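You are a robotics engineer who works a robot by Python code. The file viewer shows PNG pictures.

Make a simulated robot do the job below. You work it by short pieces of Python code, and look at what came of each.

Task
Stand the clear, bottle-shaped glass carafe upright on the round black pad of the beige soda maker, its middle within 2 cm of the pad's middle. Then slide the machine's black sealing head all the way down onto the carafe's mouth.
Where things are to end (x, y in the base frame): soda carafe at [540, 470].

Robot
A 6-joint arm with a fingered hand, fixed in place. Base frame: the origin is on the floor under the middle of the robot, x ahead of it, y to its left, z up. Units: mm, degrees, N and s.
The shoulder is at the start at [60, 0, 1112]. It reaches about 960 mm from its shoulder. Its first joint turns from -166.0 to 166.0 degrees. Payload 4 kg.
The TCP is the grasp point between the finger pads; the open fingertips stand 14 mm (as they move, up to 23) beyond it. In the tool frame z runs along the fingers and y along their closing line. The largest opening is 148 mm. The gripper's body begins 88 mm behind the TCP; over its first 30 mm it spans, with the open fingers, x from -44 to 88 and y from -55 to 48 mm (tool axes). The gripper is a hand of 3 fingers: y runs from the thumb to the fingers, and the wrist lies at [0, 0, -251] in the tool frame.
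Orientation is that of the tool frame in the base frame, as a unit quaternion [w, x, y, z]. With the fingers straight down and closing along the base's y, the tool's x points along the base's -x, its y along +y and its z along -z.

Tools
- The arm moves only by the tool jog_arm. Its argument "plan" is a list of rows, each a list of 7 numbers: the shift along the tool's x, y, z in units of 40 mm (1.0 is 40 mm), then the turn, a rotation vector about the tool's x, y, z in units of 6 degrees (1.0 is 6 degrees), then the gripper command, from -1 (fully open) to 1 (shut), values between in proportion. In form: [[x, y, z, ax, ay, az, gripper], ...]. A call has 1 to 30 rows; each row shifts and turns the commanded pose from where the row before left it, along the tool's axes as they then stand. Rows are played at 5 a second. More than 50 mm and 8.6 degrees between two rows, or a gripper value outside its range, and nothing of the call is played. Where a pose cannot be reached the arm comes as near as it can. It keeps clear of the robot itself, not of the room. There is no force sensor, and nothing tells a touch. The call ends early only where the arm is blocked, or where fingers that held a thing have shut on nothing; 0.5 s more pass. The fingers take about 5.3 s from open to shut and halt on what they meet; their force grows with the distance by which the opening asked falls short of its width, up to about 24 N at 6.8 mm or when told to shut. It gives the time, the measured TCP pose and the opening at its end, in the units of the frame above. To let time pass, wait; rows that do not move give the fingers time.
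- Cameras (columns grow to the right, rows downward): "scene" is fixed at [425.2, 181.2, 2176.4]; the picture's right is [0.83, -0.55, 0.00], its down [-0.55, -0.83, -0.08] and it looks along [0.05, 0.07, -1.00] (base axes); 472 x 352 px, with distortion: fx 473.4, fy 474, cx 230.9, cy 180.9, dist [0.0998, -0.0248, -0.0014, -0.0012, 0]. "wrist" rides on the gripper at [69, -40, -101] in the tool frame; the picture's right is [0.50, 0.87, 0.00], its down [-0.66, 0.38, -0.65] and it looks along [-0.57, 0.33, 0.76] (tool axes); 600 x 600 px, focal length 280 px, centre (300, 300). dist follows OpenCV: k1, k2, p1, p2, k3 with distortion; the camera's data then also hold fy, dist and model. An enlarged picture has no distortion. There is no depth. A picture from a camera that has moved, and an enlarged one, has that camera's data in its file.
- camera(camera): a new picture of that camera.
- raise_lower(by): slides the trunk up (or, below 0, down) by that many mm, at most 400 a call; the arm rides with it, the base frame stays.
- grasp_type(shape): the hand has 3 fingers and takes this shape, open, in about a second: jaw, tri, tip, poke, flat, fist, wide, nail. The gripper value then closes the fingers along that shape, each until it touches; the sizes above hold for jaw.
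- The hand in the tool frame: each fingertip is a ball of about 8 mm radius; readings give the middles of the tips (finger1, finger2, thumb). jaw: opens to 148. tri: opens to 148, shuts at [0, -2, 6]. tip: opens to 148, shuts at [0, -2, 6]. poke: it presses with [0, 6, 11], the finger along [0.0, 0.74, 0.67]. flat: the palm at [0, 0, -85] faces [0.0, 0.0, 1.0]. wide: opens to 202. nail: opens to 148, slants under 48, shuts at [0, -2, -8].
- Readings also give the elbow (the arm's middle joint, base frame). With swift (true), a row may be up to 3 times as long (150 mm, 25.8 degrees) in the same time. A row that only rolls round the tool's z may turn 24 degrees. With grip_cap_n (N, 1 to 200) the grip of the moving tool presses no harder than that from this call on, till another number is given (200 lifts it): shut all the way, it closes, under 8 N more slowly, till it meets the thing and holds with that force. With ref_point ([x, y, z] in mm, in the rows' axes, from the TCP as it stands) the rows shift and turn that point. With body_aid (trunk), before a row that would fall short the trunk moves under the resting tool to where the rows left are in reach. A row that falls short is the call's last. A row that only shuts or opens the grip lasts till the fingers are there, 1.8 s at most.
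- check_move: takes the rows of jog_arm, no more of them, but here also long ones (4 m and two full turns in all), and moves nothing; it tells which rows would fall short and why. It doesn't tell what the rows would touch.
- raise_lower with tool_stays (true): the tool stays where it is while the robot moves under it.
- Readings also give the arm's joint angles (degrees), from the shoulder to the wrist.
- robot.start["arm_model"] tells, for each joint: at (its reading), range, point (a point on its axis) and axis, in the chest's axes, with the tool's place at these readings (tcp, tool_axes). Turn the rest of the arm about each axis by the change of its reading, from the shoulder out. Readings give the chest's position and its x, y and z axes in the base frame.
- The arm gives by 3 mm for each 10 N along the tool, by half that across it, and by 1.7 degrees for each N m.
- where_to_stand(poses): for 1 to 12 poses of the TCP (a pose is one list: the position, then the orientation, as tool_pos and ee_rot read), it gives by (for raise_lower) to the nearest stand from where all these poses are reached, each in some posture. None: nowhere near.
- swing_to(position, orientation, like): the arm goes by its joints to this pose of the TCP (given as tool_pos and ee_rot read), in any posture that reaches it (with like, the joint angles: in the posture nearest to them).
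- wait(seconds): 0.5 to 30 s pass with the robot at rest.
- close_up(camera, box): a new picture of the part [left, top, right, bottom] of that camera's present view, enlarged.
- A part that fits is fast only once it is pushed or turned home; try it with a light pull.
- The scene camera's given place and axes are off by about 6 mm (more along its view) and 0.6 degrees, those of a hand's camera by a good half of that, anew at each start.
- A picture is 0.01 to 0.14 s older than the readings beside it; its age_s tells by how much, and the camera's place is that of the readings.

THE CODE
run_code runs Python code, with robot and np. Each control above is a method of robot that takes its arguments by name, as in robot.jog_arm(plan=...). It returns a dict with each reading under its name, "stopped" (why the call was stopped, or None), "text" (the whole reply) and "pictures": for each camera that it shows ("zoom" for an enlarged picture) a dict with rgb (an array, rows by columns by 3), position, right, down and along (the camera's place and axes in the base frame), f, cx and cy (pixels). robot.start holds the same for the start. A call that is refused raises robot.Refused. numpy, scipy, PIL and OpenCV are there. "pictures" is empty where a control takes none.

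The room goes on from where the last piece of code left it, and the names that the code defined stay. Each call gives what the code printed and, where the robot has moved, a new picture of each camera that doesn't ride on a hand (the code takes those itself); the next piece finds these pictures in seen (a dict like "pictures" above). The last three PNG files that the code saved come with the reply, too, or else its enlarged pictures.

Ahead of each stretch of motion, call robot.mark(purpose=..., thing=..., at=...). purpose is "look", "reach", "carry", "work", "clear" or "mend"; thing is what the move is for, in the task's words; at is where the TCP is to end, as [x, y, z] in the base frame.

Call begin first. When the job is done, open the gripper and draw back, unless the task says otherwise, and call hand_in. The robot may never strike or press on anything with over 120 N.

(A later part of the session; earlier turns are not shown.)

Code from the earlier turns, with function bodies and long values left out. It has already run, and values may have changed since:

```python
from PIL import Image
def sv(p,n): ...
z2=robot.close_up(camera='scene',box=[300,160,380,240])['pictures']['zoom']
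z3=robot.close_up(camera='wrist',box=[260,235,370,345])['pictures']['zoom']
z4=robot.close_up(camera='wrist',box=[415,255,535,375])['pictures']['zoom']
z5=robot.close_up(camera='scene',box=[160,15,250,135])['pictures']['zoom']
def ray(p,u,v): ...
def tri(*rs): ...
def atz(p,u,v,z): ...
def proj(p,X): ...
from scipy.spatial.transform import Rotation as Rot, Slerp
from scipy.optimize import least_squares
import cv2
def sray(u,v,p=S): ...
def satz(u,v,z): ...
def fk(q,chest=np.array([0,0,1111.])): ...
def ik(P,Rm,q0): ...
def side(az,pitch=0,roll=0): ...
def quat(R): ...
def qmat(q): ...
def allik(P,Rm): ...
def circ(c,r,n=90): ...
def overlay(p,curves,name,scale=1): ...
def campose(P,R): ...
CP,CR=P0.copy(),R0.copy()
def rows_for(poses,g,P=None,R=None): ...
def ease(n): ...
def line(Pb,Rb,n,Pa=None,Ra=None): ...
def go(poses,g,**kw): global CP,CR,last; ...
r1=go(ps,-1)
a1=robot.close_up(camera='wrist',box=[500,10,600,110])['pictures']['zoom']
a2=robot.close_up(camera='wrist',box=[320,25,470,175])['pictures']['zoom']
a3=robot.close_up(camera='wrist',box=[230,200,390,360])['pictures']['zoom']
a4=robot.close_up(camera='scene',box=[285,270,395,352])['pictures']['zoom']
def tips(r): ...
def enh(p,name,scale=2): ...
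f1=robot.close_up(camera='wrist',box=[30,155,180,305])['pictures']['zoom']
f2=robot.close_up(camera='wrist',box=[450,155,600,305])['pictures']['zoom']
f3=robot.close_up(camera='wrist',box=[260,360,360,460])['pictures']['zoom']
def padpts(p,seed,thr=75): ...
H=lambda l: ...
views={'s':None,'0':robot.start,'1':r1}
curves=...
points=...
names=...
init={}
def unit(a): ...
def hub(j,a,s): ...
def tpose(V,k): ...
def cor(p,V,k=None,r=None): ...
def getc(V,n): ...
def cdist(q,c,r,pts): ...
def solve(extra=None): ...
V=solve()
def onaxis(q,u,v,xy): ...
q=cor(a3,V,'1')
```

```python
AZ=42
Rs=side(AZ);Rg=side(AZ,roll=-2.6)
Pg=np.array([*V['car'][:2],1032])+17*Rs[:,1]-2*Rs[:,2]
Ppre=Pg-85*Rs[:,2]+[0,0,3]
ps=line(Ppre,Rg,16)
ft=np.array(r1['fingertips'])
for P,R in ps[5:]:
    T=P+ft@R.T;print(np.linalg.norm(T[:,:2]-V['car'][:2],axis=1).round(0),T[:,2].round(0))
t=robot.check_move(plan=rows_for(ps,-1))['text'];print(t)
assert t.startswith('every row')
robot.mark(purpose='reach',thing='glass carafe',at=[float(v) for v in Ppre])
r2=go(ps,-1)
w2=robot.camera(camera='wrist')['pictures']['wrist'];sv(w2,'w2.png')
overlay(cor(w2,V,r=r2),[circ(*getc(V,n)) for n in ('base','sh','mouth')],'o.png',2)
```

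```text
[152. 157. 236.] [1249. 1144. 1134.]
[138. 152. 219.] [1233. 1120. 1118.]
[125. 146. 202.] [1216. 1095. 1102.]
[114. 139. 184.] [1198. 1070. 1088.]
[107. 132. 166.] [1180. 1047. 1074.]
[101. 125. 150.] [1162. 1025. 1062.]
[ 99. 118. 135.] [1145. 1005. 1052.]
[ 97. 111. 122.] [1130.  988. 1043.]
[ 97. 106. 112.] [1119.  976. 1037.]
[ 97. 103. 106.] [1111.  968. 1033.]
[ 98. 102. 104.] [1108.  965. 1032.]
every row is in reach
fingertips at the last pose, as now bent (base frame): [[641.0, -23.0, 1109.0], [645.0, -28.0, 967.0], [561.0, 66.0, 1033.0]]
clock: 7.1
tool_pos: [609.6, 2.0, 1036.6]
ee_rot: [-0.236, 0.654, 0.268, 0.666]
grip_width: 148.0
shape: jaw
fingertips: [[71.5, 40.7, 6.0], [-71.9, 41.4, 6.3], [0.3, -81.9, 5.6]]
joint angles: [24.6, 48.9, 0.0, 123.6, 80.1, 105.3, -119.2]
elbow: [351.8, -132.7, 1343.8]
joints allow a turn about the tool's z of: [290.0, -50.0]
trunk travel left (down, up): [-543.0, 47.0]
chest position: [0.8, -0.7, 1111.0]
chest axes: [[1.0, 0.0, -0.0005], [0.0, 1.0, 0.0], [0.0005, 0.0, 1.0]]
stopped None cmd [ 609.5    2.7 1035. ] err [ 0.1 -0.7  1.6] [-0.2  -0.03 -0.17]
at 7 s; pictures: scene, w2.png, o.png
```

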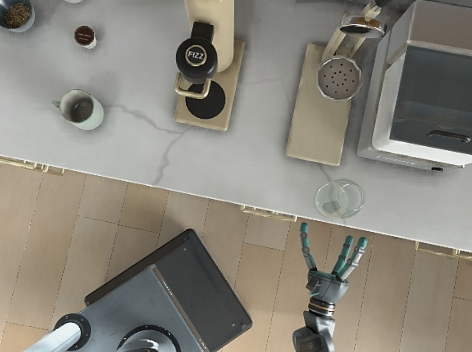

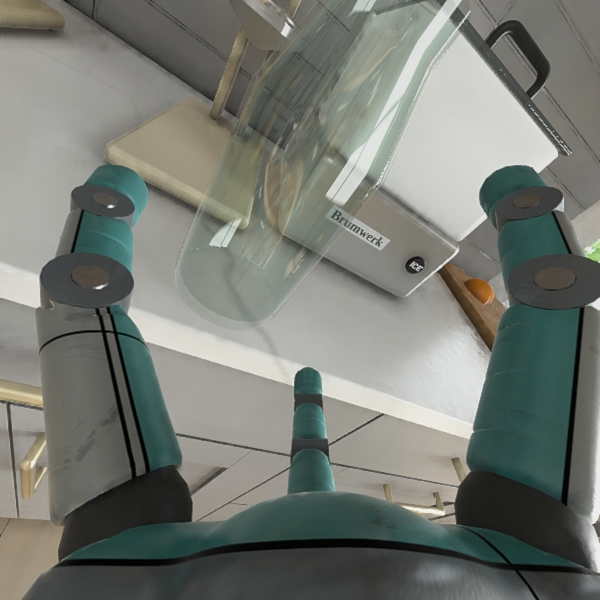

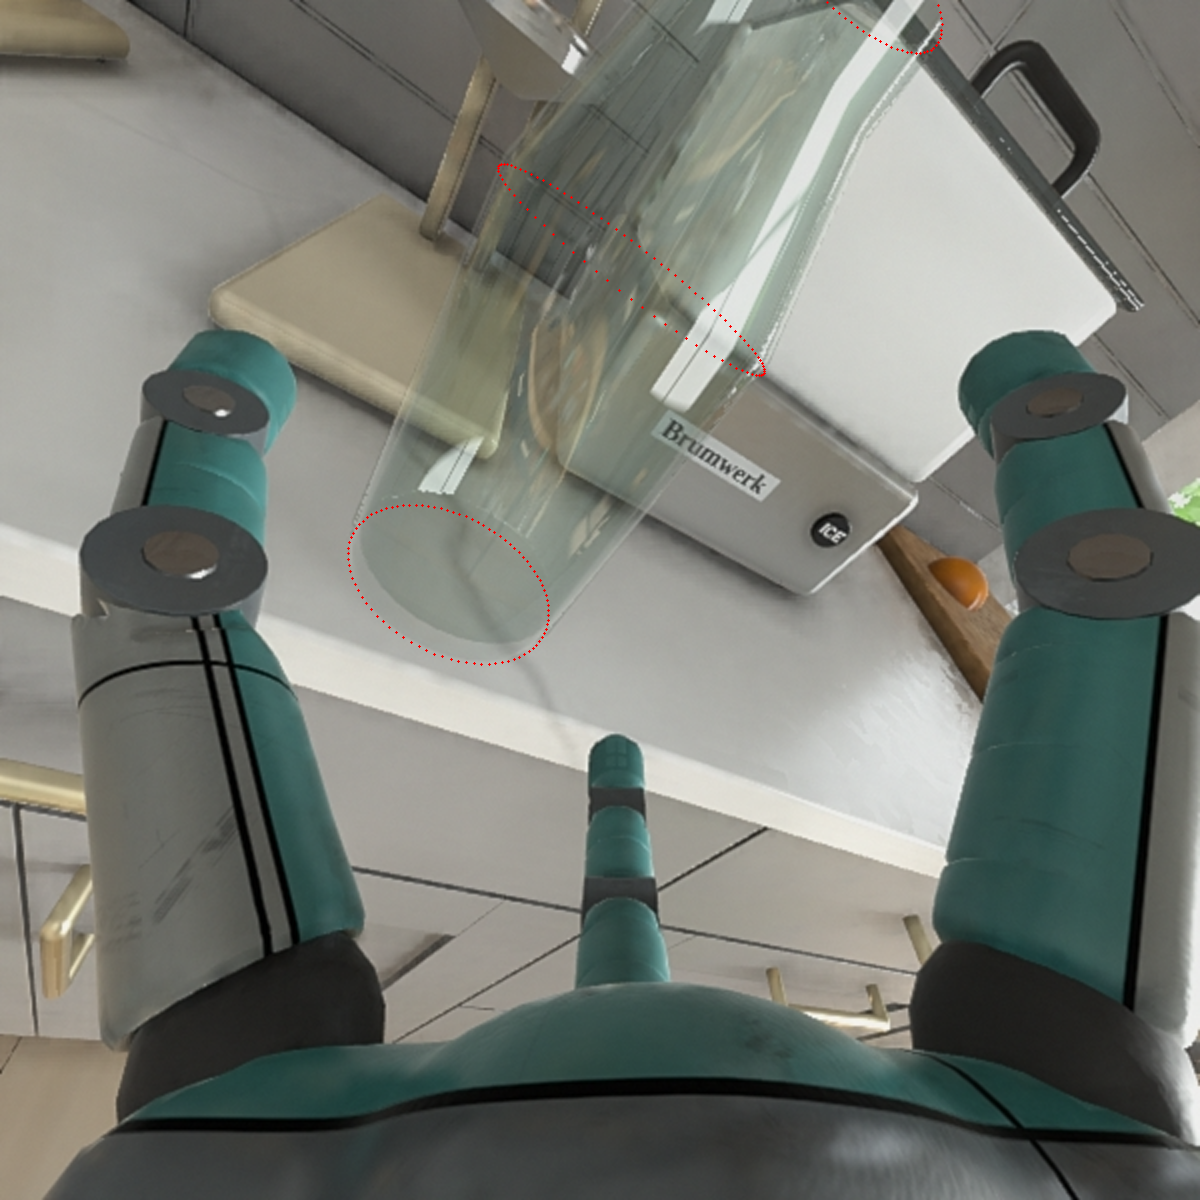

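```python
views['2']=r2
points['lab1'].append((w2,'2',(325.5,215.5)));points['lab2'].append((w2,'2',(334,205.5)));points['lab3'].append((w2,'2',(382,251)))
curves+=[(w2,'2','base',H([(349,558),(372,615),(420,650),(480,661),(530,647),(352,530)])),(w2,'2','sh',H([(497,172),(763,374)]))]
V=solve()
Pg=np.array([*V['car'][:2],V['car'][2]+91])+17*Rs[:,1]-1*Rs[:,2]
print(Pg)
assert abs(Pg[2]-1031)<4
robot.mark(purpose='reach',thing='glass carafe',at=[float(v) for v in Pg])
ps=line(Pg,Rg,7)
r3=go(ps+[(Pg,Rg)]*3,[-1]*8+[1,1])
w3=robot.camera(camera='wrist')['pictures']['wrist']
overlay(cor(w3,V,r=r3),[circ(*getc(V,n)) for n in ('base','sh','mouth')],'o.png',2)
b1=robot.close_up(camera='scene',box=[290,160,390,250])['pictures']['zoom']
overlay(cor(b1,V,'s'),[circ(*getc(V,n)) for n in ('base','mouth')],'o2.png',2)
```

```text
[1.1, 0.5, 0.9, 0.9, 0.8, 0.4, 0.4, 0.5, 0.3, 0.1, 0.1, 0.7, 0.2, 0.5, 0.5, 0.4, 0.7, 0.7, 0.4, 1.0, 0.3, 0.3, 0.3, 0.5, 0.2, 0.1, 0.2, 0.6, 0.4, 0.3, 0.3, 0.2, 0.1, 0.2, 1.0, 0.5, 0.8, 0.5, 0.2, 0.6, 0.2, 0.1, 0.1, 0.4, 0.5, 0.9, 0.7, 0.3]
sp [ -3.27  -3.59 -11.96] +- [2.9 2.9 4. ]
sr [-0.31  0.11  0.14] +- [0.2 0.2 0.1]
wp [-2.27 -3.66  1.01] +- [0.5 0.5 0.8]
wr [ 0.26 -0.29  0.27] +- [0.1 0.1 0.1]
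car [662.72  73.72 940.04  44.12  46.04 136.52  29.65 209.92] +- [1.1 0.8 1.9 0.6 0.3 2.1 0.2 1.5]
pad [537.02 467.24 964.41  51.63] +- [1.4 2.5 2.2 0.3]
j3 [ 78.05 -15.83   8.57] +- [0.6 0.6 0.2]
j2 [ 65.46 -48.84  10.69] +- [1.  1.3 1.5]
p0 [-0.36  0.03  0.34] +- [0.7 0.6 0.7]
r0 [ 0.08 -0.02  0.01] +- [0.1 0.1 0.1]
p1 [ 0.48  0.28 -0.31] +- [0.6 0.5 0.6]
r1 [ 0.04 -0.03  0.03] +- [0.1 0.1 0.1]
p2 [ 0.1  -0.1   0.04] +- [0.6 0.6 0.7]
r2 [-0.01  0.   -0.01] +- [0.1 0.1 0.1]
Xlab1 [801.9  102.62 997.84] +- [3.3 1.8 2.8]
Xlab2 [ 805.05  104.91 1011.94] +- [3.1 1.7 2.5]
Xlab3 [865.03  39.93 996.65] +- [3.7 1.4 2.9]
[ 673.35420202   60.41902183 1031.04069515]
clock: 12.2
tool_pos: [675.3, 59.7, 1032.2]
ee_rot: [-0.237, 0.654, 0.267, 0.667]
grip_width: 88.0
shape: jaw
fingertips: [[36.9, 32.0, 7.1], [-32.5, 29.0, 6.2], [-0.2, -67.6, 4.2]]
joint angles: [14.1, 51.6, 0.0, 114.8, 92.9, 99.2, -111.7]
elbow: [381.4, -81.7, 1324.3]
joints allow a turn about the tool's z of: [280.0, -60.0]
trunk travel left (down, up): [-543.0, 47.0]
chest position: [0.7, -0.7, 1110.4]
chest axes: [[1.0, 0.0, -0.0008], [0.0, 1.0, -0.0001], [0.0008, 0.0001, 1.0]]
stopped None cmd [ 673.4   60.4 1031. ] err [ 1.9 -0.7  1.2] [-0.24  0.11 -0.05]
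at 12 s; pictures: scene, o.png, o2.png
```

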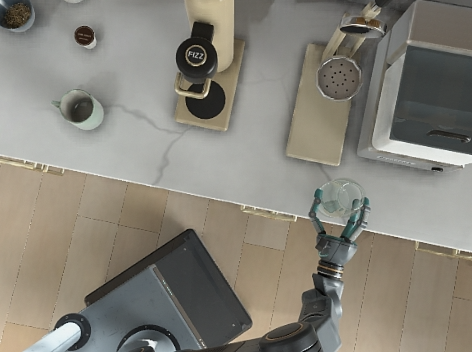

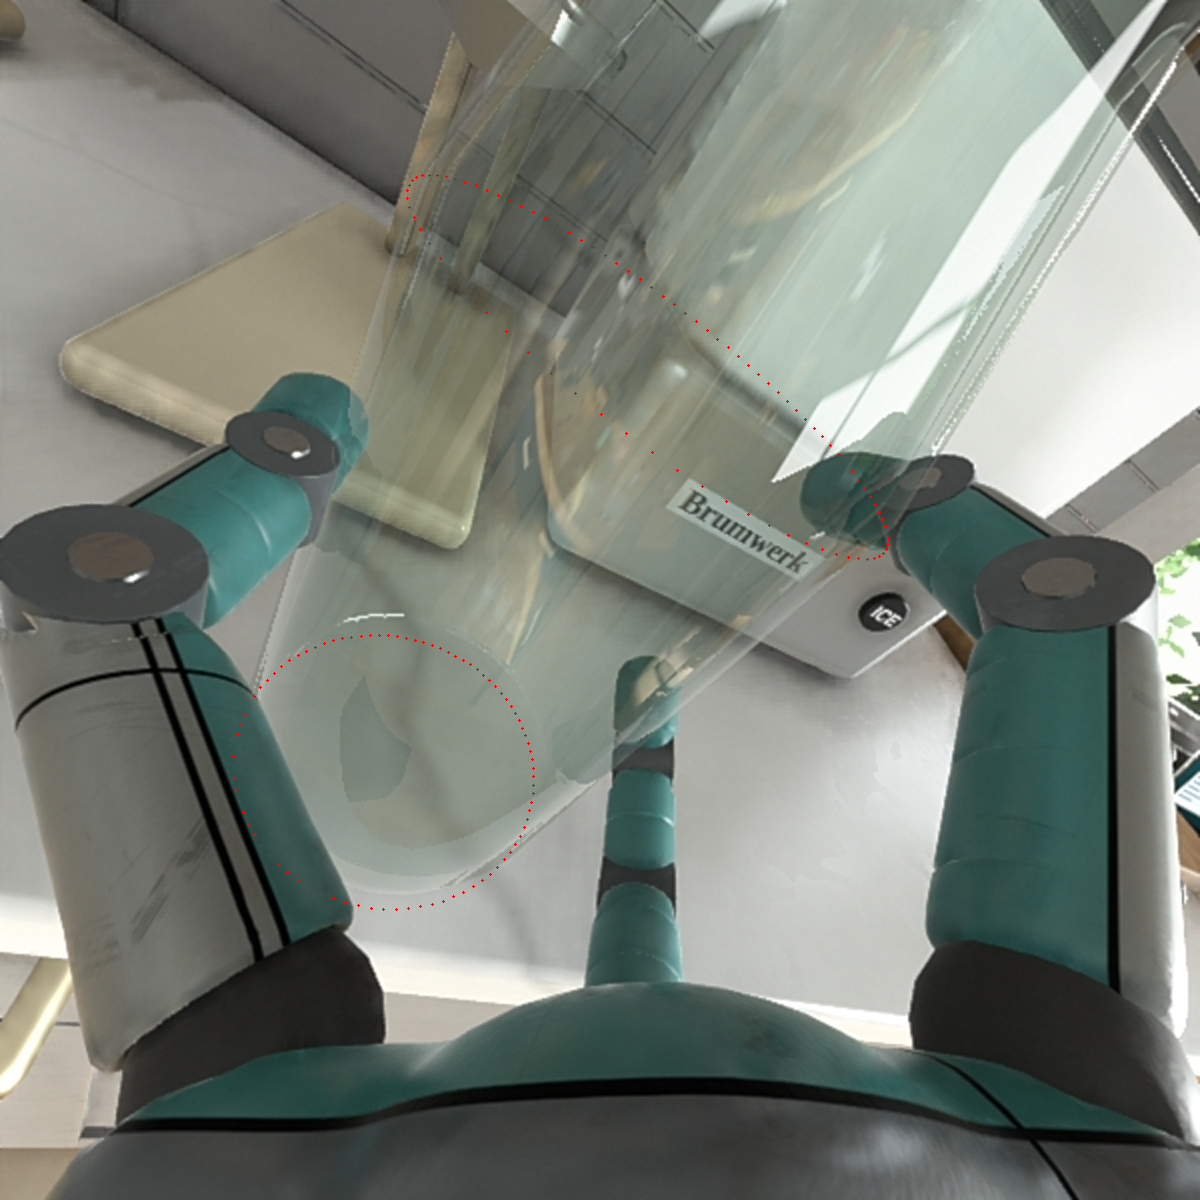

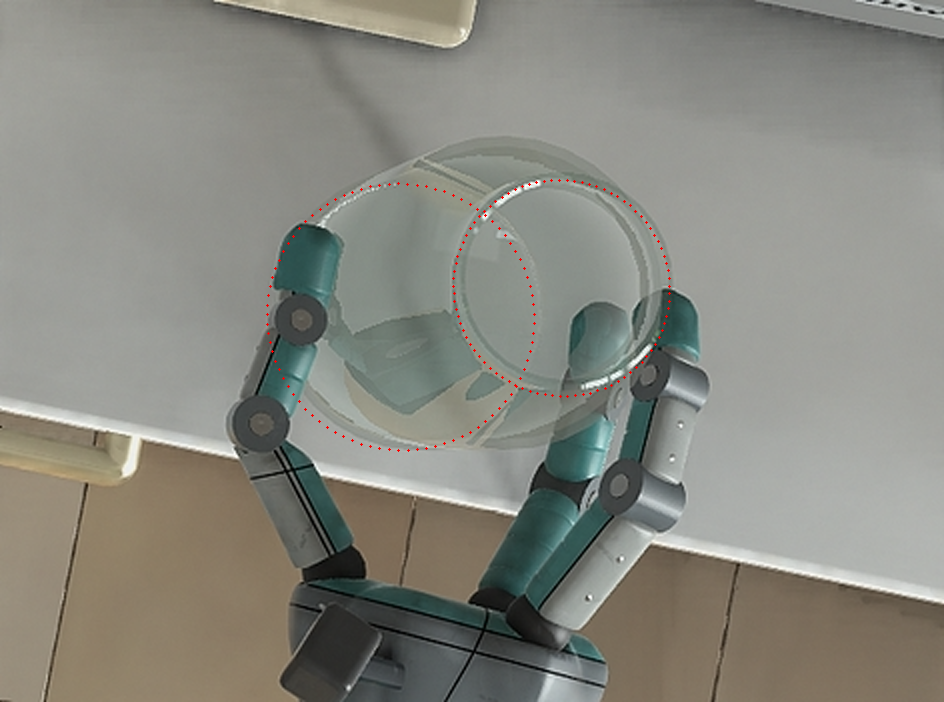

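```python
Pl=CP+np.array([-6,4,45])
robot.mark(purpose='carry',thing='glass carafe',at=[float(v) for v in Pl])
r4=go(line(Pl,Rg,6),1)
w4=robot.camera(camera='wrist')['pictures']['wrist']
def moved(X,ra,rb):
    return (X-np.array(ra['tool_pos']))@qmat(ra['ee_rot'])@qmat(rb['ee_rot']).T+np.array(rb['tool_pos'])
cs=[moved(circ(*getc(V,n)),r3,r4) for n in ('base','sh','mouth')]
overlay(cor(w4,V,r=r4),cs,'o.png',2)
b2=robot.close_up(camera='scene',box=[295,160,395,240])['pictures']['zoom']
overlay(cor(b2,V,'s'),cs,'o2.png',2)
```

```text
clock: 13.8
tool_pos: [670.5, 64.1, 1077.5]
ee_rot: [-0.236, 0.654, 0.271, 0.666]
grip_width: 87.4
shape: jaw
fingertips: [[37.7, 29.4, 6.9], [-34.1, 26.7, 6.6], [0.1, -69.1, 4.1]]
joint angles: [13.7, 44.6, 0.0, 117.3, 94.1, 95.7, -106.8]
elbow: [354.9, -73.8, 1362.7]
joints allow a turn about the tool's z of: [280.0, -60.0]
trunk travel left (down, up): [-543.0, 47.0]
chest position: [0.6, -0.6, 1110.4]
chest axes: [[1.0, 0.0, -0.0009], [0.0, 1.0, -0.0003], [0.0009, 0.0003, 1.0]]
stopped None cmd [ 667.4   64.4 1076. ] err [ 3.1 -0.3  1.5] [ 0.03 -0.11 -0.4 ]
at 14 s; pictures: scene, o.png, o2.png
```

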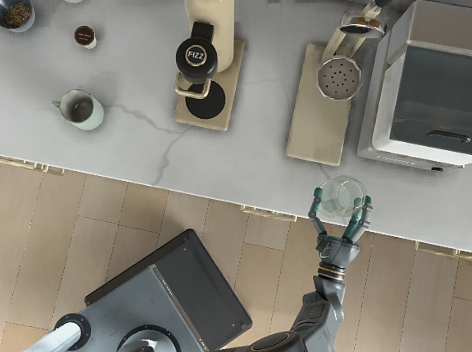

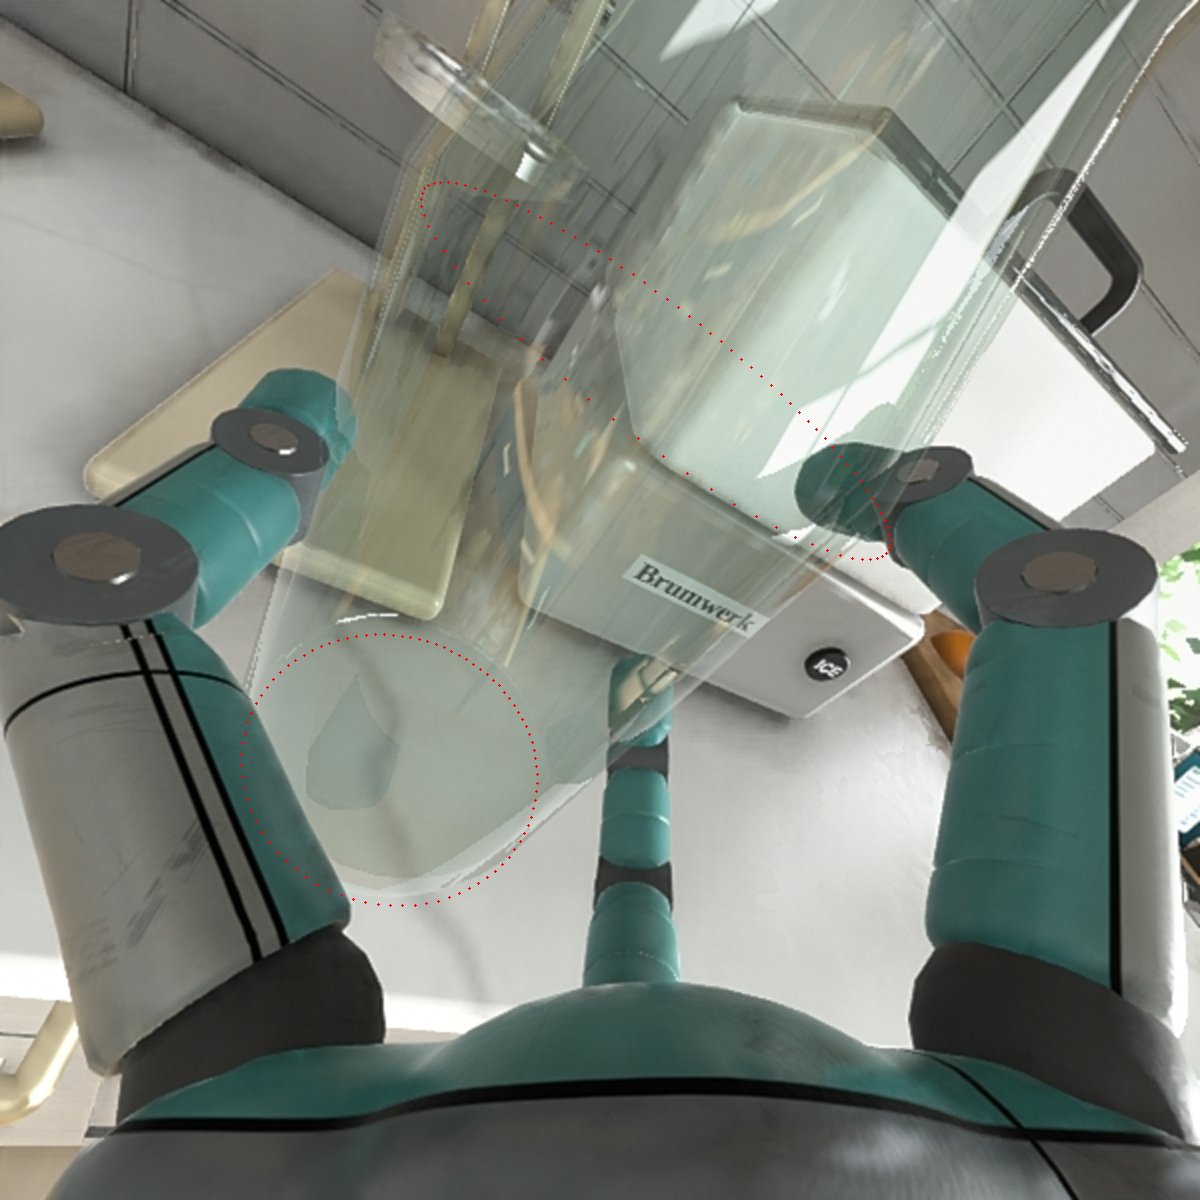

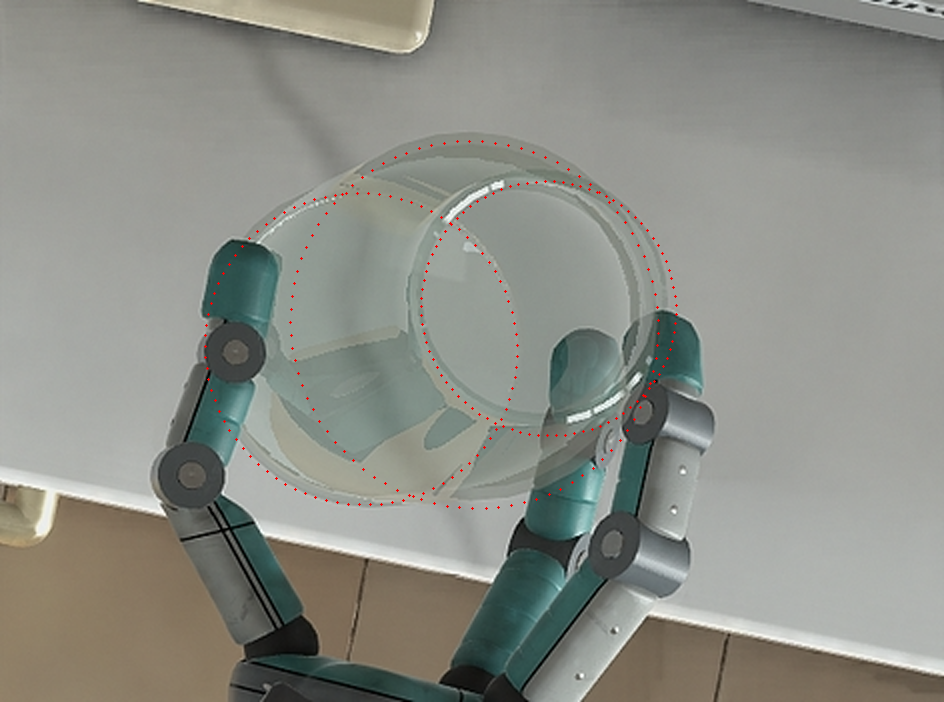

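```python
R45=side(45);Rp=side(45,roll=-2.0)
# carafe base centre in the tool frame
cb=(V['car'][:3]-np.array(r3['tool_pos']))@qmat(r3['ee_rot'])+np.array([0,-1,2.5]);print(cb)
pad=V['pad'][:3].copy()
Pf=pad+[0,0,15]-65*R45[:,2]+15*R45[:,1]-Rp@cb
def bez(ctrl,Rb,n):
    ctrl=[CP.copy()]+[np.array(c,float) for c in ctrl];s_=Slerp([0,1],Rot.from_matrix([CR,Rb]));out=[]
    for s in ease(n):
        c=ctrl
        while len(c)>1: c=[a+(b-a)*s for a,b in zip(c,c[1:])]
        out.append((c[0],s_(min(s,1)).as_matrix()))
    return out
ps=bez([(CP+Pf)/2-25*R45[:,2]-60*R45[:,1]+[0,0,12],Pf],Rp,18)
t=robot.check_move(plan=rows_for(ps,1))['text'];print(t)
assert t.startswith('every row')
robot.mark(purpose='carry',thing='glass carafe',at=[float(v) for v in Pf])
r5=go(ps,1)
w5=robot.camera(camera='wrist')['pictures']['wrist']
cs=[moved(circ(*getc(V,n)),r3,r5) for n in ('base','sh','mouth')]+[circ(*getc(V,'pad'))]
overlay(cor(w5,V,r=r5),cs,'o.png',2)
b3=robot.close_up(camera='scene',box=[145,55,265,175])['pictures']['zoom']
overlay(cor(b3,V,'s'),cs,'o2.png',2)
```

```text
[-91.19086334 -24.07205296   2.27008733]
every row is in reach
fingertips at the last pose, as now bent (base frame): [[542.0, 378.0, 1112.0], [541.0, 378.0, 1040.0], [471.0, 445.0, 1070.0]]
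clock: 18.6
tool_pos: [517.8, 393.7, 1074.0]
ee_rot: [-0.256, 0.65, 0.281, 0.658]
grip_width: 87.8
shape: jaw
fingertips: [[39.6, 29.3, 7.3], [-32.9, 27.0, 5.4], [0.5, -70.3, 3.1]]
joint angles: [-37.8, 41.3, 0.0, 133.6, 141.1, 102.5, -123.5]
elbow: [289.6, 176.4, 1381.4]
joints allow a turn about the tool's z of: [290.0, -50.0]
trunk travel left (down, up): [-543.0, 47.0]
chest position: [1.1, 1.2, 1111.1]
chest axes: [[1.0, 0.0, -0.0005], [0.0, 1.0, -0.0012], [0.0005, 0.0012, 1.0]]
stopped None cmd [ 514.8  394.3 1071.4] err [ 3.  -0.6  2.6] [-0.36 -0.18 -0.12]
at 19 s; pictures: scene, o.png, o2.png
```

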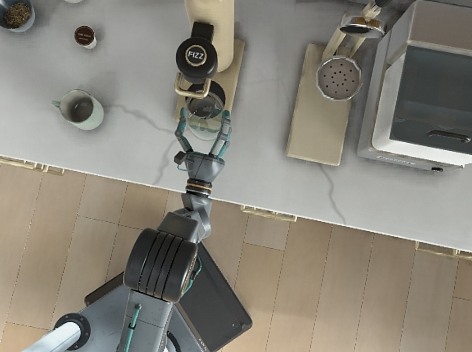

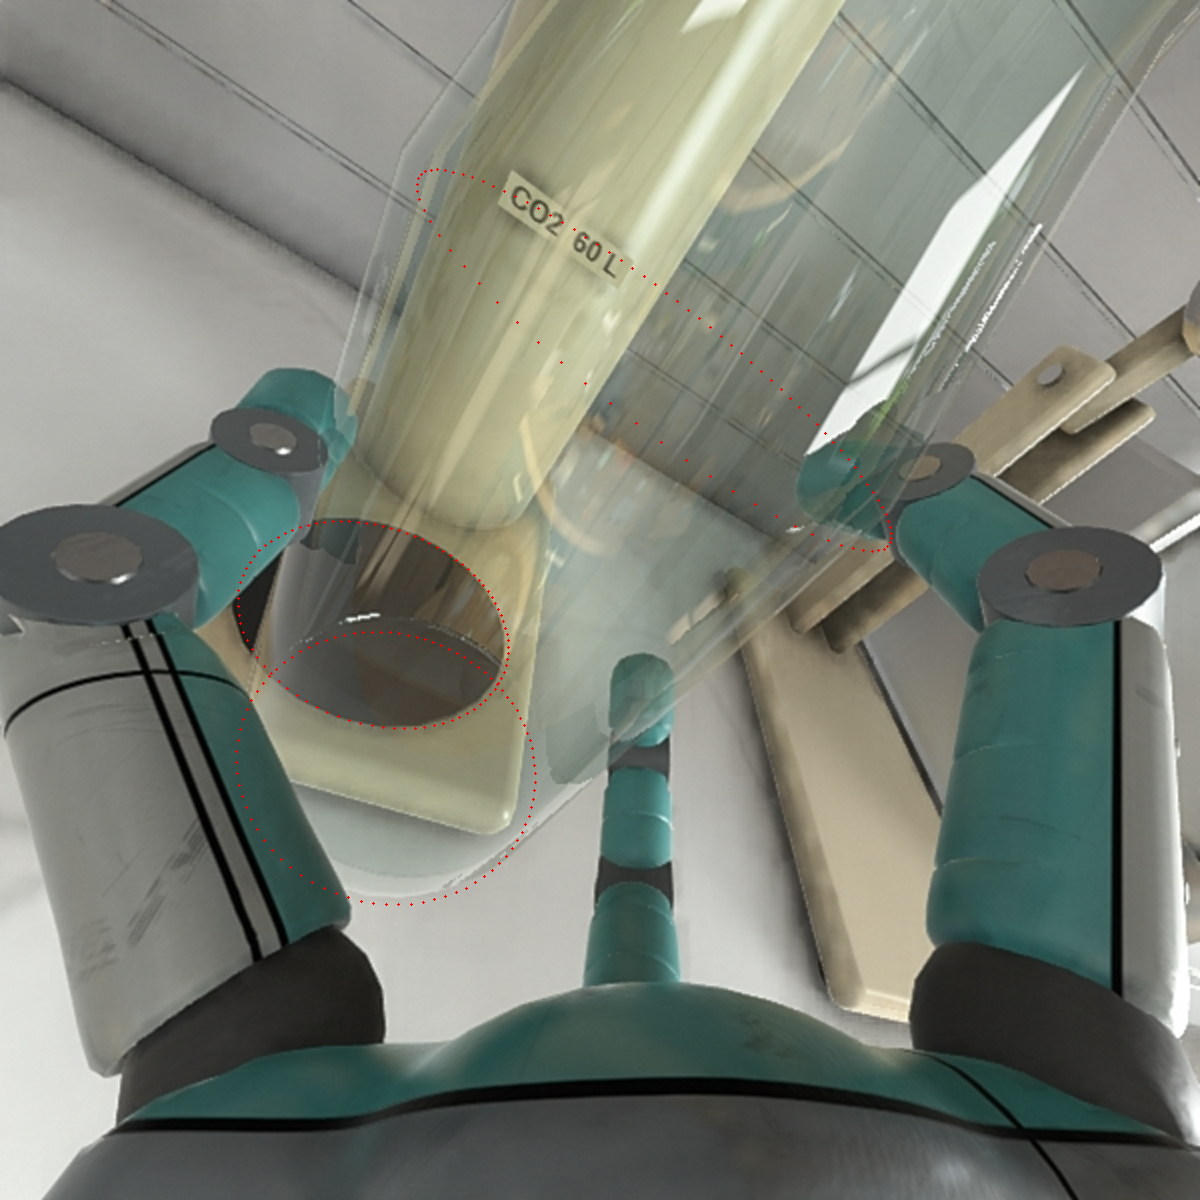

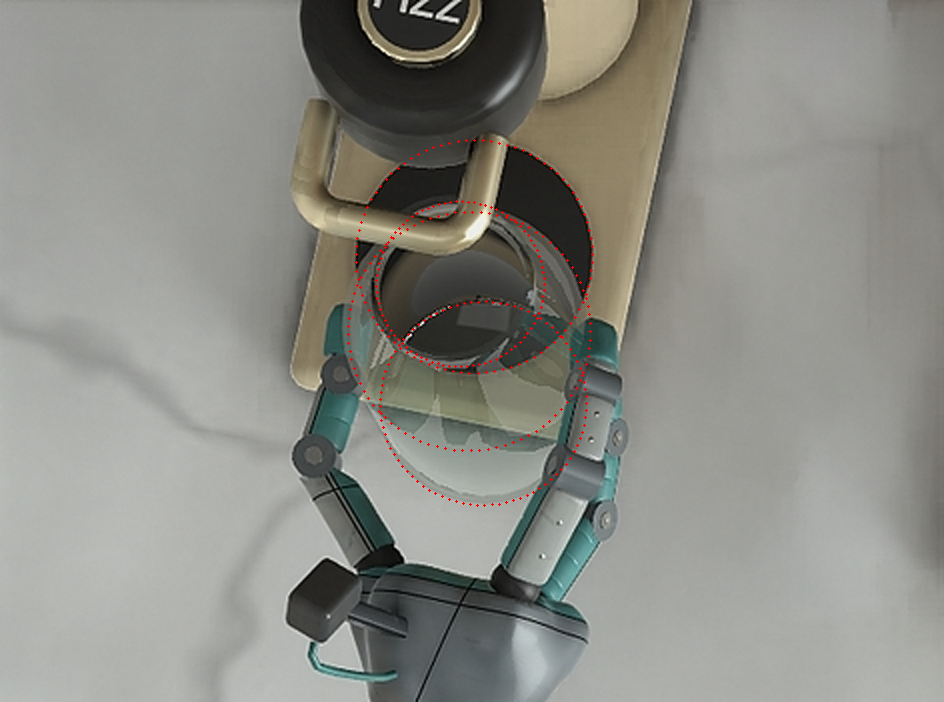

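```python
views['5']=r5
curves+=[(w5,'5','pad',H([(232,600),(350,517),(450,549),(505,650),(400,726),(300,707),(470,708)]))]
import io,contextlib
with contextlib.redirect_stdout(io.StringIO()): V=solve()
pad=V['pad'][:3].copy();print(pad,V['car'])
CP=CP+np.array([2.8,-.5,2.2])   # true commanded pose, from the readings
Pd=pad+[0,0,-1.5]-Rp@cb
ps=bez([Pd+[0,0,17]-8*R45[:,2],Pd+[0,0,18],Pd],Rp,12)
for P,R in ps: print((P+R@cb-pad).round(1))
robot.mark(purpose='carry',thing='glass carafe',at=[float(v) for v in Pd])
r6=go(ps,1)
w6=robot.camera(camera='wrist')['pictures']['wrist']
cs=[circ(*getc(V,n))-V['car'][:3]+pad for n in ('base','sh','mouth')]+[circ(*getc(V,'pad'))]
overlay(cor(w6,V,r=r6),cs,'o.png',2)
b4=robot.close_up(camera='scene',box=[150,40,260,150])['pictures']['zoom']
overlay(cor(b4,V,'s'),cs,'o2.png',2)
```

```text
[536.43223186 467.96362171 964.34840157] [662.55658864  74.04857294 939.99324429  44.16291241  46.06722547 136.64416373  29.66778862 209.97562287]
[-30.4 -54.8  17.2]
[-26.5 -47.   16.9]
[-21.1 -36.6  16.6]
[-15.4 -25.9  16.1]
[-10.2 -16.5  15.3]
[-6.1 -9.3 14. ]
[-3.2 -4.6 11.9]
[-1.4 -1.9  9. ]
[-0.5 -0.6  5.6]
[-0.1 -0.1  2.2]
[-0.  -0.  -0.5]
[ 0.   0.  -1.5]
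clock: 21.3
tool_pos: [549.0, 450.8, 1055.5]
ee_rot: [-0.259, 0.649, 0.28, 0.658]
grip_width: 87.8
shape: jaw
fingertips: [[39.6, 29.3, 7.3], [-32.9, 27.0, 5.4], [0.5, -70.3, 3.1]]
joint angles: [-41.3, 46.7, 0.0, 121.2, 148.6, 93.3, -119.1]
elbow: [297.0, 207.1, 1351.1]
joints allow a turn about the tool's z of: [290.0, -50.0]
trunk travel left (down, up): [-543.0, 47.0]
chest position: [0.9, 1.0, 1111.2]
chest axes: [[1.0, 0.0, -0.0003], [0.0, 1.0, -0.001], [0.0003, 0.001, 1.0]]
stopped None cmd [ 549.6  451.6 1054.8] err [-0.6 -0.8  0.7] [-0.18  0.02  0.15]
at 21 s; pictures: scene, o.png, o2.png
```

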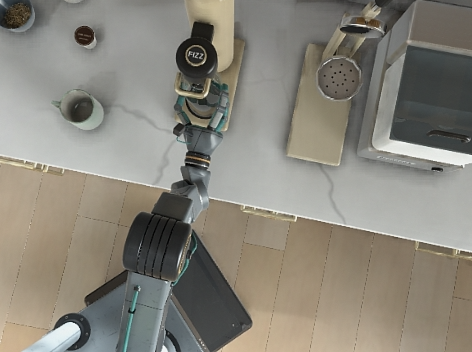

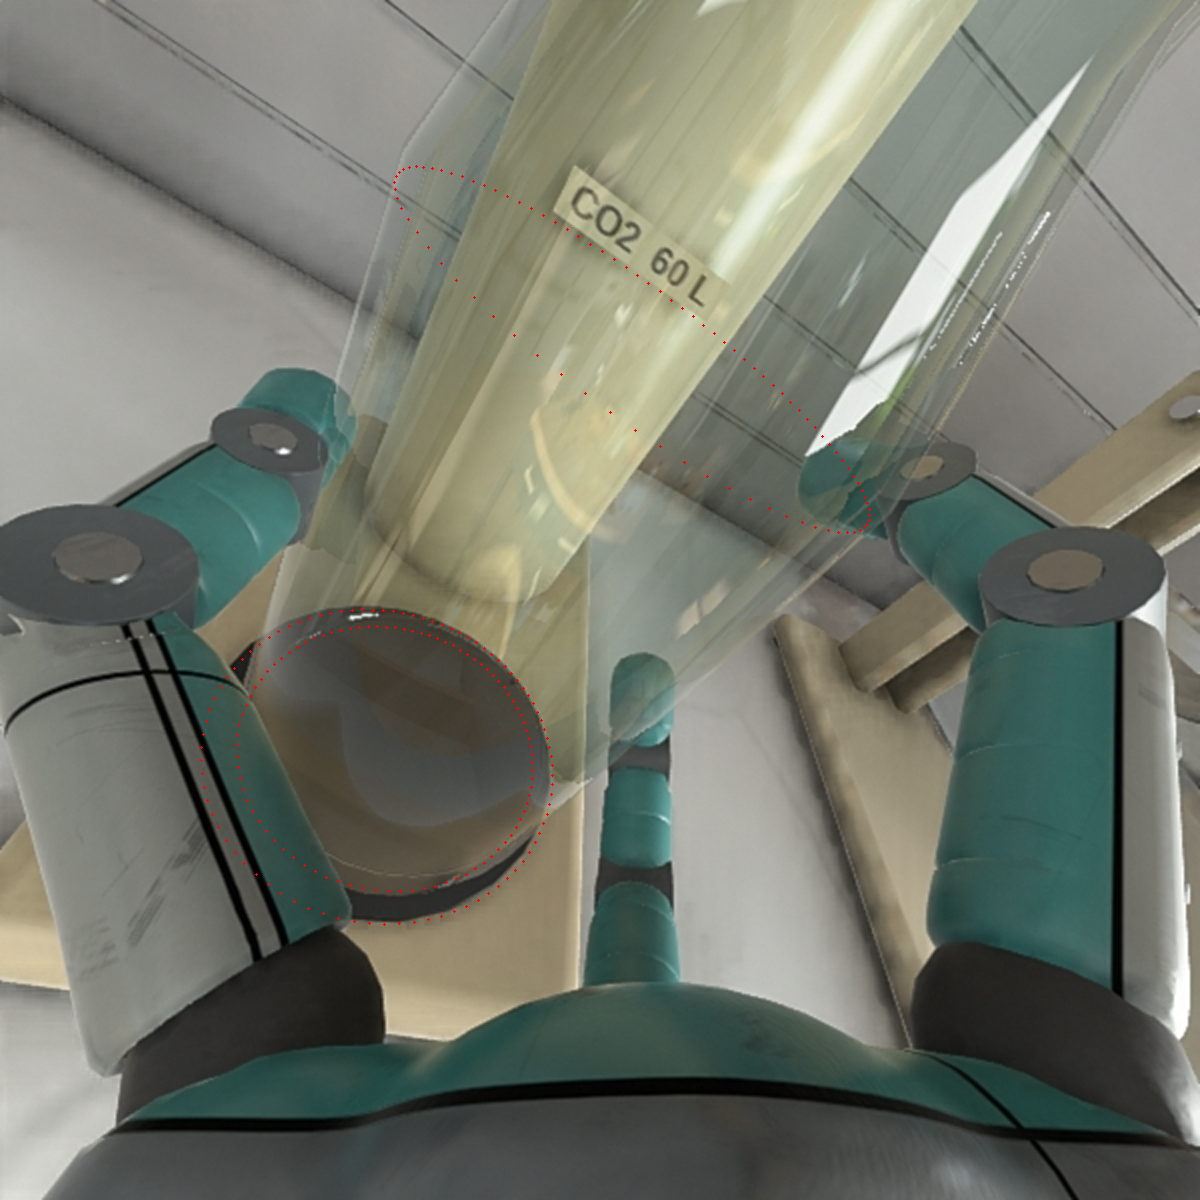

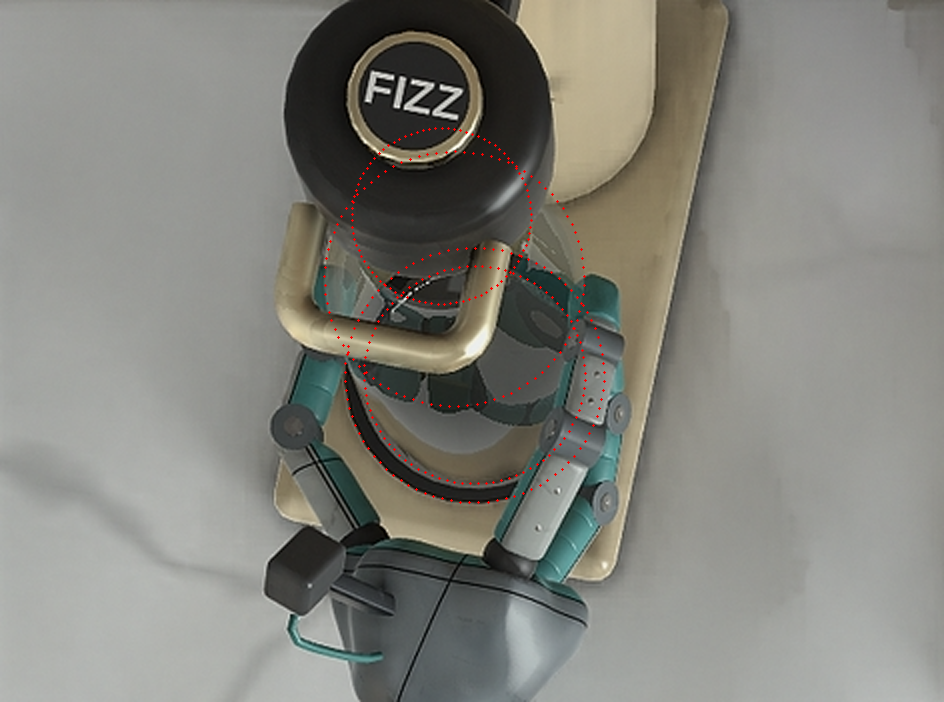

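```python
qs=cor(b4,V,'s');qa=cor(a1,V,'1')
leg,e=tri(ray(qs,497/2,246/2),ray(qa,527,392));print(leg,e)
hz=leg[2]
A=atz(qs,325/2,333/2,hz);B=atz(qs,445/2,355/2,hz);bar=atz(qs,380/2,344/2,hz)
print(A,B,bar,(bar-pad)@R45,np.degrees(np.arctan2(*(B-A)[[1,0]]))+90, 'legs',(atz(qs,300/2,250/2,hz)-pad)@R45,(atz(qs,488/2,285/2,hz)-pad)@R45,'dia',np.linalg.norm(atz(qs,384/2,326/2,hz)-atz(qs,377/2,363/2,hz)))
for roll in (-90,30,90):
  for pitch in (0,15,30):
    R=side(45,pitch=-pitch,roll=roll)
    print(roll,pitch,R[:,2].round(2),[ik(P,R,r6['joint angles'])[0].round(0).tolist() for P in (bar-55*R[:,2],bar-[0,0,60])])
```

```text
[ 536.2  425.3 1260.9] [0.8, 0.8]
[ 477.5  431.6 1260.9] [ 504.   406.1 1260.9] [ 489.5  419.7 1260.9] [296.55159843   0.94143479 -67.3136336 ] 46.101706115206376 legs [296.55159843 -28.68633934 -43.90839914] [296.55159843  29.08428468 -42.98916032] dia 11.531261856362436
-90 0 [0.71 0.71 0.  ] [[-44.0, 7.0, 0.0, 138.0, 161.0, 65.0, -197.0], [-44.0, 21.0, 0.0, 132.0, 158.0, 75.0, -200.0]]
-90 15 [0.68 0.68 0.26] [[-44.0, 20.0, 0.0, 141.0, 146.0, 105.0, -213.0], [-44.0, 32.0, 0.0, 133.0, 144.0, 108.0, -214.0]]
-90 30 [0.61 0.61 0.5 ] [[-44.0, 35.0, 0.0, 137.0, 120.0, 146.0, -239.0], [-44.0, 42.0, 0.0, 128.0, 124.0, 142.0, -235.0]]
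30 0 [0.71 0.71 0.  ] [[-44.0, 7.0, 0.0, 138.0, 161.0, 65.0, -77.0], [-44.0, 21.0, 0.0, 132.0, 158.0, 75.0, -80.0]]
30 15 [0.68 0.68 0.26] [[-44.0, 20.0, 0.0, 141.0, 146.0, 105.0, -93.0], [-44.0, 32.0, 0.0, 133.0, 144.0, 108.0, -94.0]]
30 30 [0.61 0.61 0.5 ] [[-44.0, 35.0, 0.0, 137.0, 120.0, 146.0, -119.0], [-44.0, 42.0, 0.0, 128.0, 124.0, 142.0, -115.0]]
90 0 [0.71 0.71 0.  ] [[-44.0, 7.0, 0.0, 138.0, 161.0, 65.0, -17.0], [-44.0, 21.0, 0.0, 132.0, 158.0, 75.0, -20.0]]
90 15 [0.68 0.68 0.26] [[-44.0, 20.0, 0.0, 141.0, 146.0, 105.0, -33.0], [-44.0, 32.0, 0.0, 133.0, 144.0, 108.0, -34.0]]
90 30 [0.61 0.61 0.5 ] [[-44.0, 35.0, 0.0, 137.0, 120.0, 146.0, -59.0], [-44.0, 42.0, 0.0, 128.0, 124.0, 142.0, -55.0]]
at 21 s; pictures: none, as the robot has not moved
```

```python
Pa=CP+[0,0,-1.0]
Pb=Pa-85*R45[:,2]-4.5*R45[:,1]+[0,0,14]
ps=[(Pa,Rp)]*4
back=[]
for s in ease(7): back.append((Pa-85*s*R45[:,2]-4.5*min(1,s*6)*R45[:,1]+np.array([0,0,14*s*s]),Rp))
t=robot.check_move(plan=rows_for(ps+back,-1))['text'];print(t)
assert t.startswith('every row')
robot.mark(purpose='clear',thing='glass carafe',at=[float(v) for v in Pb])
r7=go(ps[:3],[1,-1,-1])
assert r7['grip_width']>140
r8=go(back,-1)
w8=robot.camera(camera='wrist')['pictures']['wrist']
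overlay(cor(w8,V,r=r8),cs,'o.png',2)
b5=robot.close_up(camera='scene',box=[150,40,260,150])['pictures']['zoom']
overlay(cor(b5,V,'s'),cs,'o2.png',2)
```

```text
every row is in reach
fingertips at the last pose, as now bent (base frame): [[510.0, 380.0, 1107.0], [510.0, 379.0, 1035.0], [439.0, 447.0, 1064.0]]
clock: 23.1
tool_pos: [548.9, 449.6, 1053.3]
ee_rot: [-0.258, 0.649, 0.281, 0.658]
grip_width: 148.0
shape: jaw
fingertips: [[71.5, 41.0, 6.0], [-70.4, 40.9, 5.8], [-0.3, -82.4, 6.2]]
joint angles: [-41.2, 47.0, 0.0, 121.2, 148.4, 93.5, -119.3]
elbow: [293.0, 203.7, 1354.6]
joints allow a turn about the tool's z of: [290.0, -50.0]
trunk travel left (down, up): [-543.0, 47.0]
chest position: [0.9, 1.2, 1111.1]
chest axes: [[1.0, 0.0, -0.0004], [0.0, 1.0, -0.0012], [0.0004, 0.0012, 1.0]]
stopped None cmd [ 549.6  451.6 1053.8] err [-0.7 -2.  -0.5] [-0.18 -0.04 -0.  ]
clock: 25.1
tool_pos: [487.8, 394.3, 1067.9]
ee_rot: [-0.256, 0.649, 0.281, 0.659]
grip_width: 148.0
shape: jaw
fingertips: [[71.0, 41.2, 6.1], [-70.4, 40.9, 5.8], [-0.3, -82.4, 6.2]]
joint angles: [-41.2, 41.7, 0.0, 137.8, 141.6, 108.7, -126.9]
elbow: [276.9, 190.4, 1380.4]
joints allow a turn about the tool's z of: [300.0, -40.0]
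trunk travel left (down, up): [-543.0, 47.0]
chest position: [0.8, 1.1, 1111.1]
chest axes: [[1.0, 0.0, -0.0002], [0.0, 1.0, -0.001], [0.0002, 0.001, 1.0]]
stopped None cmd [ 486.3  394.7 1067.8] err [ 1.5 -0.4  0.1] [-0.36 -0.03 -0.18]
at 25 s; pictures: scene, o.png, o2.png
```

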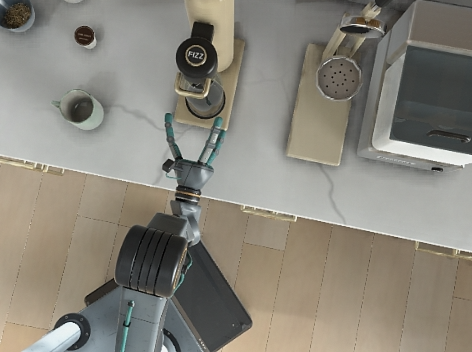

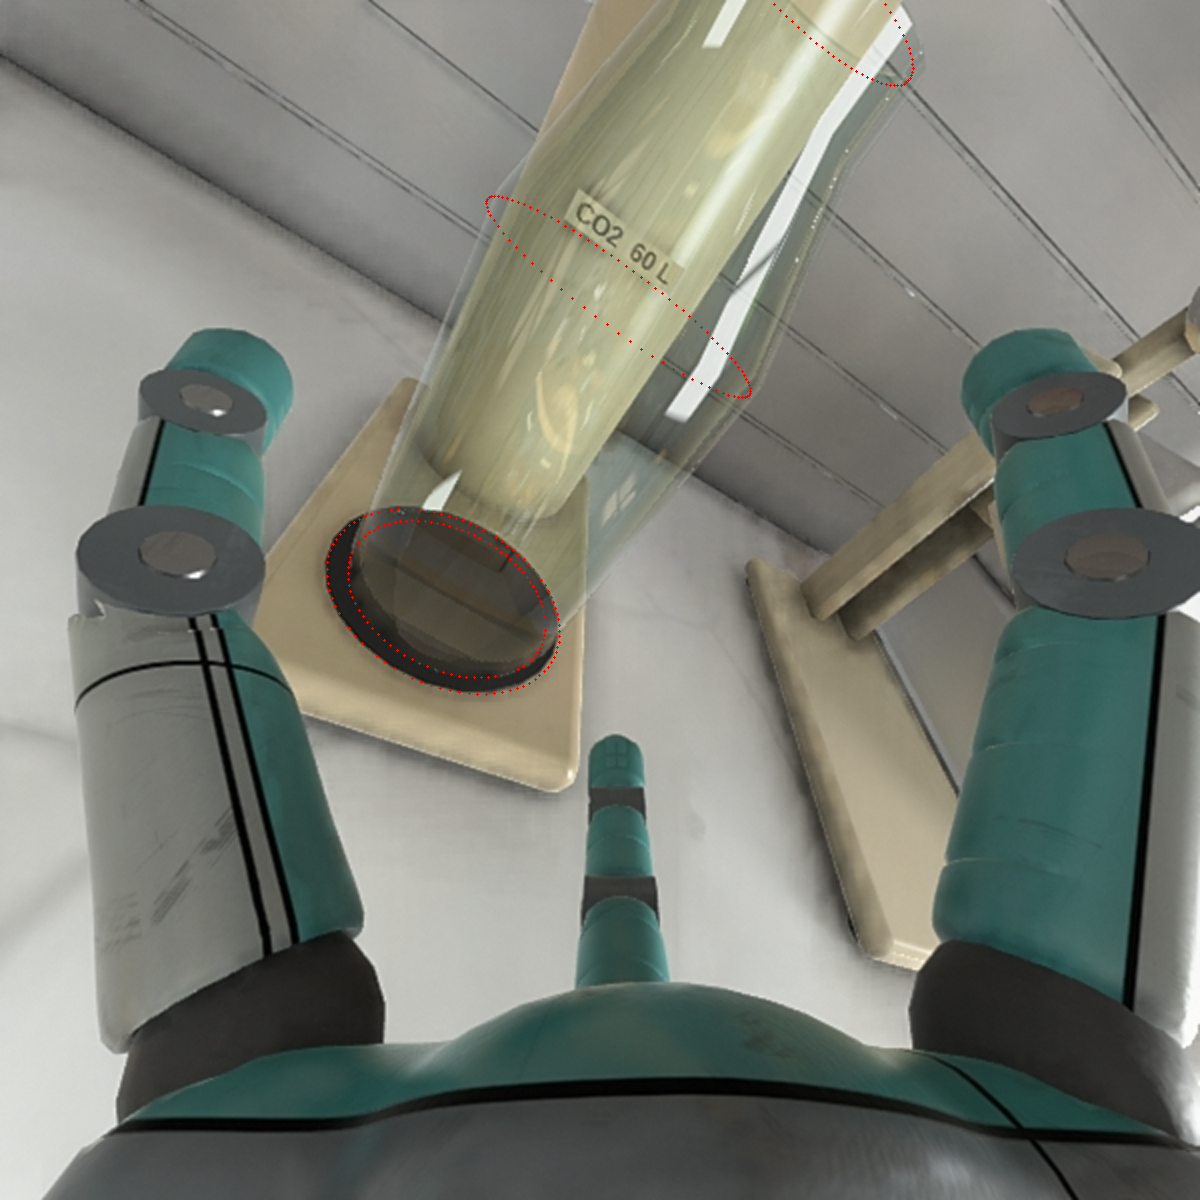

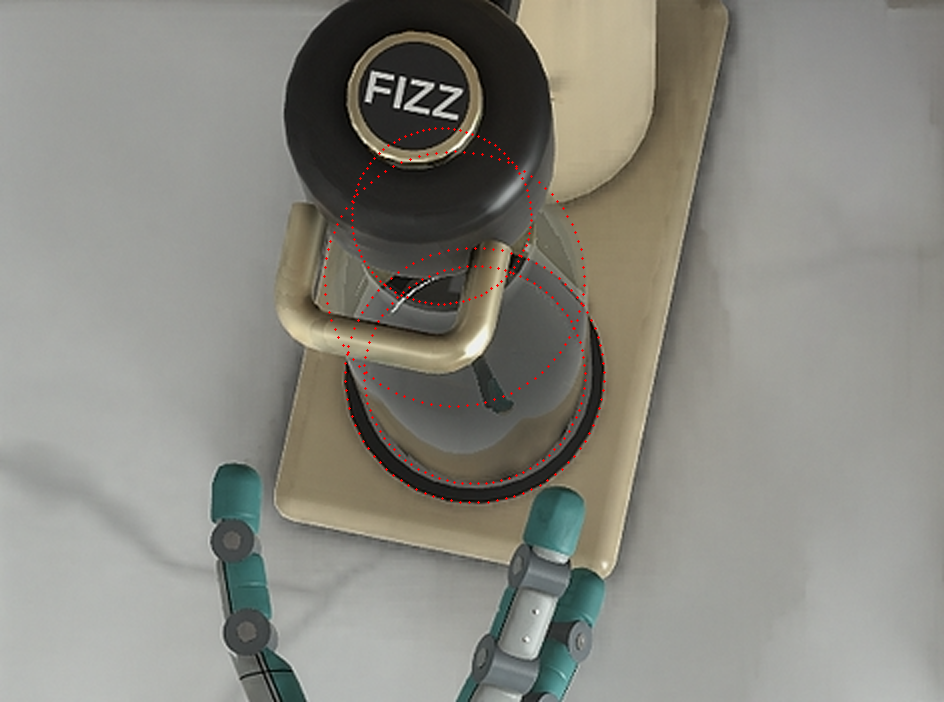

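```python
Rh=side(49,roll=90);fw=Rh[:,2]
Ph=bar-1*fw+[0,0,-5]
Pph=Ph-42*fw
ps=bez([CP-28*fw+[0,0,50],Pph-6*fw-[0,0,60],Pph],Rh,17)
q=r8['joint angles']
for P,R in ps:
    q,e=ik(P,R,q);T=(P+ft@R.T-pad)@R45
    print(q.round(0),T[:,2].round(0),(T[:,0]+pad[2]).round(0))
for P in (Ph,Ph-[0,0,65]): print(ik(P,Rh,q)[0].round(0))
gs=np.linspace(-.95,.2,len(ps))
t=robot.check_move(plan=rows_for(ps+line(Ph,Rh,4,Pph,Rh)+line(Ph-[0,0,70],Rh,4,Ph,Rh),.2))['text'];print(t)
assert t.startswith('every row')
robot.mark(purpose='reach',thing='handle of the sealing head',at=[float(v) for v in Pph])
r9=go(ps,gs)
w9=robot.camera(camera='wrist')['pictures']['wrist']
R46=side(46)
hl=np.array([bar+R46[:,1]*s for s in np.linspace(-29,29,30)]+[bar+R46[:,1]*s+R46[:,2]*d for s in (-29,29) for d in np.linspace(0,36,19)])
overlay(cor(w9,V,r=r9),cs+[hl],'o.png',2)
```

```text
[ -41.   41.    0.  138.  141.  108. -126.] [-82. -82. -83.] [1142.  998. 1068.]
[ -41.   41.    0.  138.  142.  108. -123.] [-84. -84. -85.] [1144. 1001. 1076.]
[ -41.   39.    0.  139.  142.  106. -118.] [-87. -88. -88.] [1148. 1005. 1089.]
[ -41.   37.    0.  140.  142.  105. -112.] [-91. -91. -92.] [1153. 1012. 1106.]
[ -40.   35.    0.  141.  143.  102. -104.] [-94. -96. -97.] [1159. 1021. 1127.]
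[-40.  32.   0. 141. 144.  99. -96.] [ -97. -100. -100.] [1165. 1034. 1150.]
[-40.  29.   0. 142. 145.  96. -86.] [-100. -103. -104.] [1171. 1049. 1176.]
[-40.  26.   0. 142. 146.  91. -76.] [-102. -106. -106.] [1178. 1068. 1202.]
[-40.  22.   0. 142. 147.  87. -65.] [-103. -108. -108.] [1184. 1088. 1228.]
[-40.  19.   0. 141. 148.  83. -55.] [-103. -109. -109.] [1190. 1110. 1252.]
[-40.  17.   0. 140. 149.  79. -45.] [-103. -110. -109.] [1196. 1132. 1275.]
[-40.  14.   0. 139. 150.  75. -36.] [-102. -110. -108.] [1201. 1154. 1294.]
[-40.  13.   0. 138. 151.  72. -28.] [-102. -110. -107.] [1206. 1173. 1310.]
[-40.  11.   0. 137. 151.  69. -21.] [-101. -110. -106.] [1210. 1190. 1322.]
[-40.  10.   0. 137. 151.  67. -16.] [-100. -109. -105.] [1213. 1203. 1331.]
[-40.  10.   0. 136. 151.  66. -13.] [ -99. -109. -105.] [1215. 1212. 1336.]
[-40.  10.   0. 136. 151.  66. -12.] [ -99. -109. -105.] [1215. 1214. 1338.]
[-41.  14.   0. 129. 153.  63. -11.]
[-41.  23.   0. 133. 149.  77. -18.]
every row is in reach
fingertips at the last pose, as now bent (base frame): [[546.0, 376.0, 1144.0], [439.0, 470.0, 1144.0], [492.0, 423.0, 1267.0]]
clock: 29.7
tool_pos: [461.6, 386.9, 1255.2]
ee_rot: [-0.661, 0.664, -0.246, 0.248]
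grip_width: 58.8
shape: jaw
fingertips: [[32.4, 18.0, 5.9], [-32.6, 18.8, 5.2], [0.2, -38.9, 5.9]]
joint angles: [-39.7, 9.4, 0.0, 136.3, 150.9, 65.8, -11.9]
elbow: [135.8, 68.8, 1489.9]
joints allow a turn about the tool's z of: [180.0, -160.0]
trunk travel left (down, up): [-543.0, 47.0]
chest position: [-0.3, 0.8, 1110.5]
chest axes: [[1.0, 0.0, 0.0], [0.0, 1.0, -0.0008], [0.0, 0.0008, 1.0]]
stopped None cmd [ 461.3  387.2 1255.9] err [ 0.3 -0.3 -0.7] [-0.17 -0.11 -0.24]
at 30 s; pictures: scene, o.png
```

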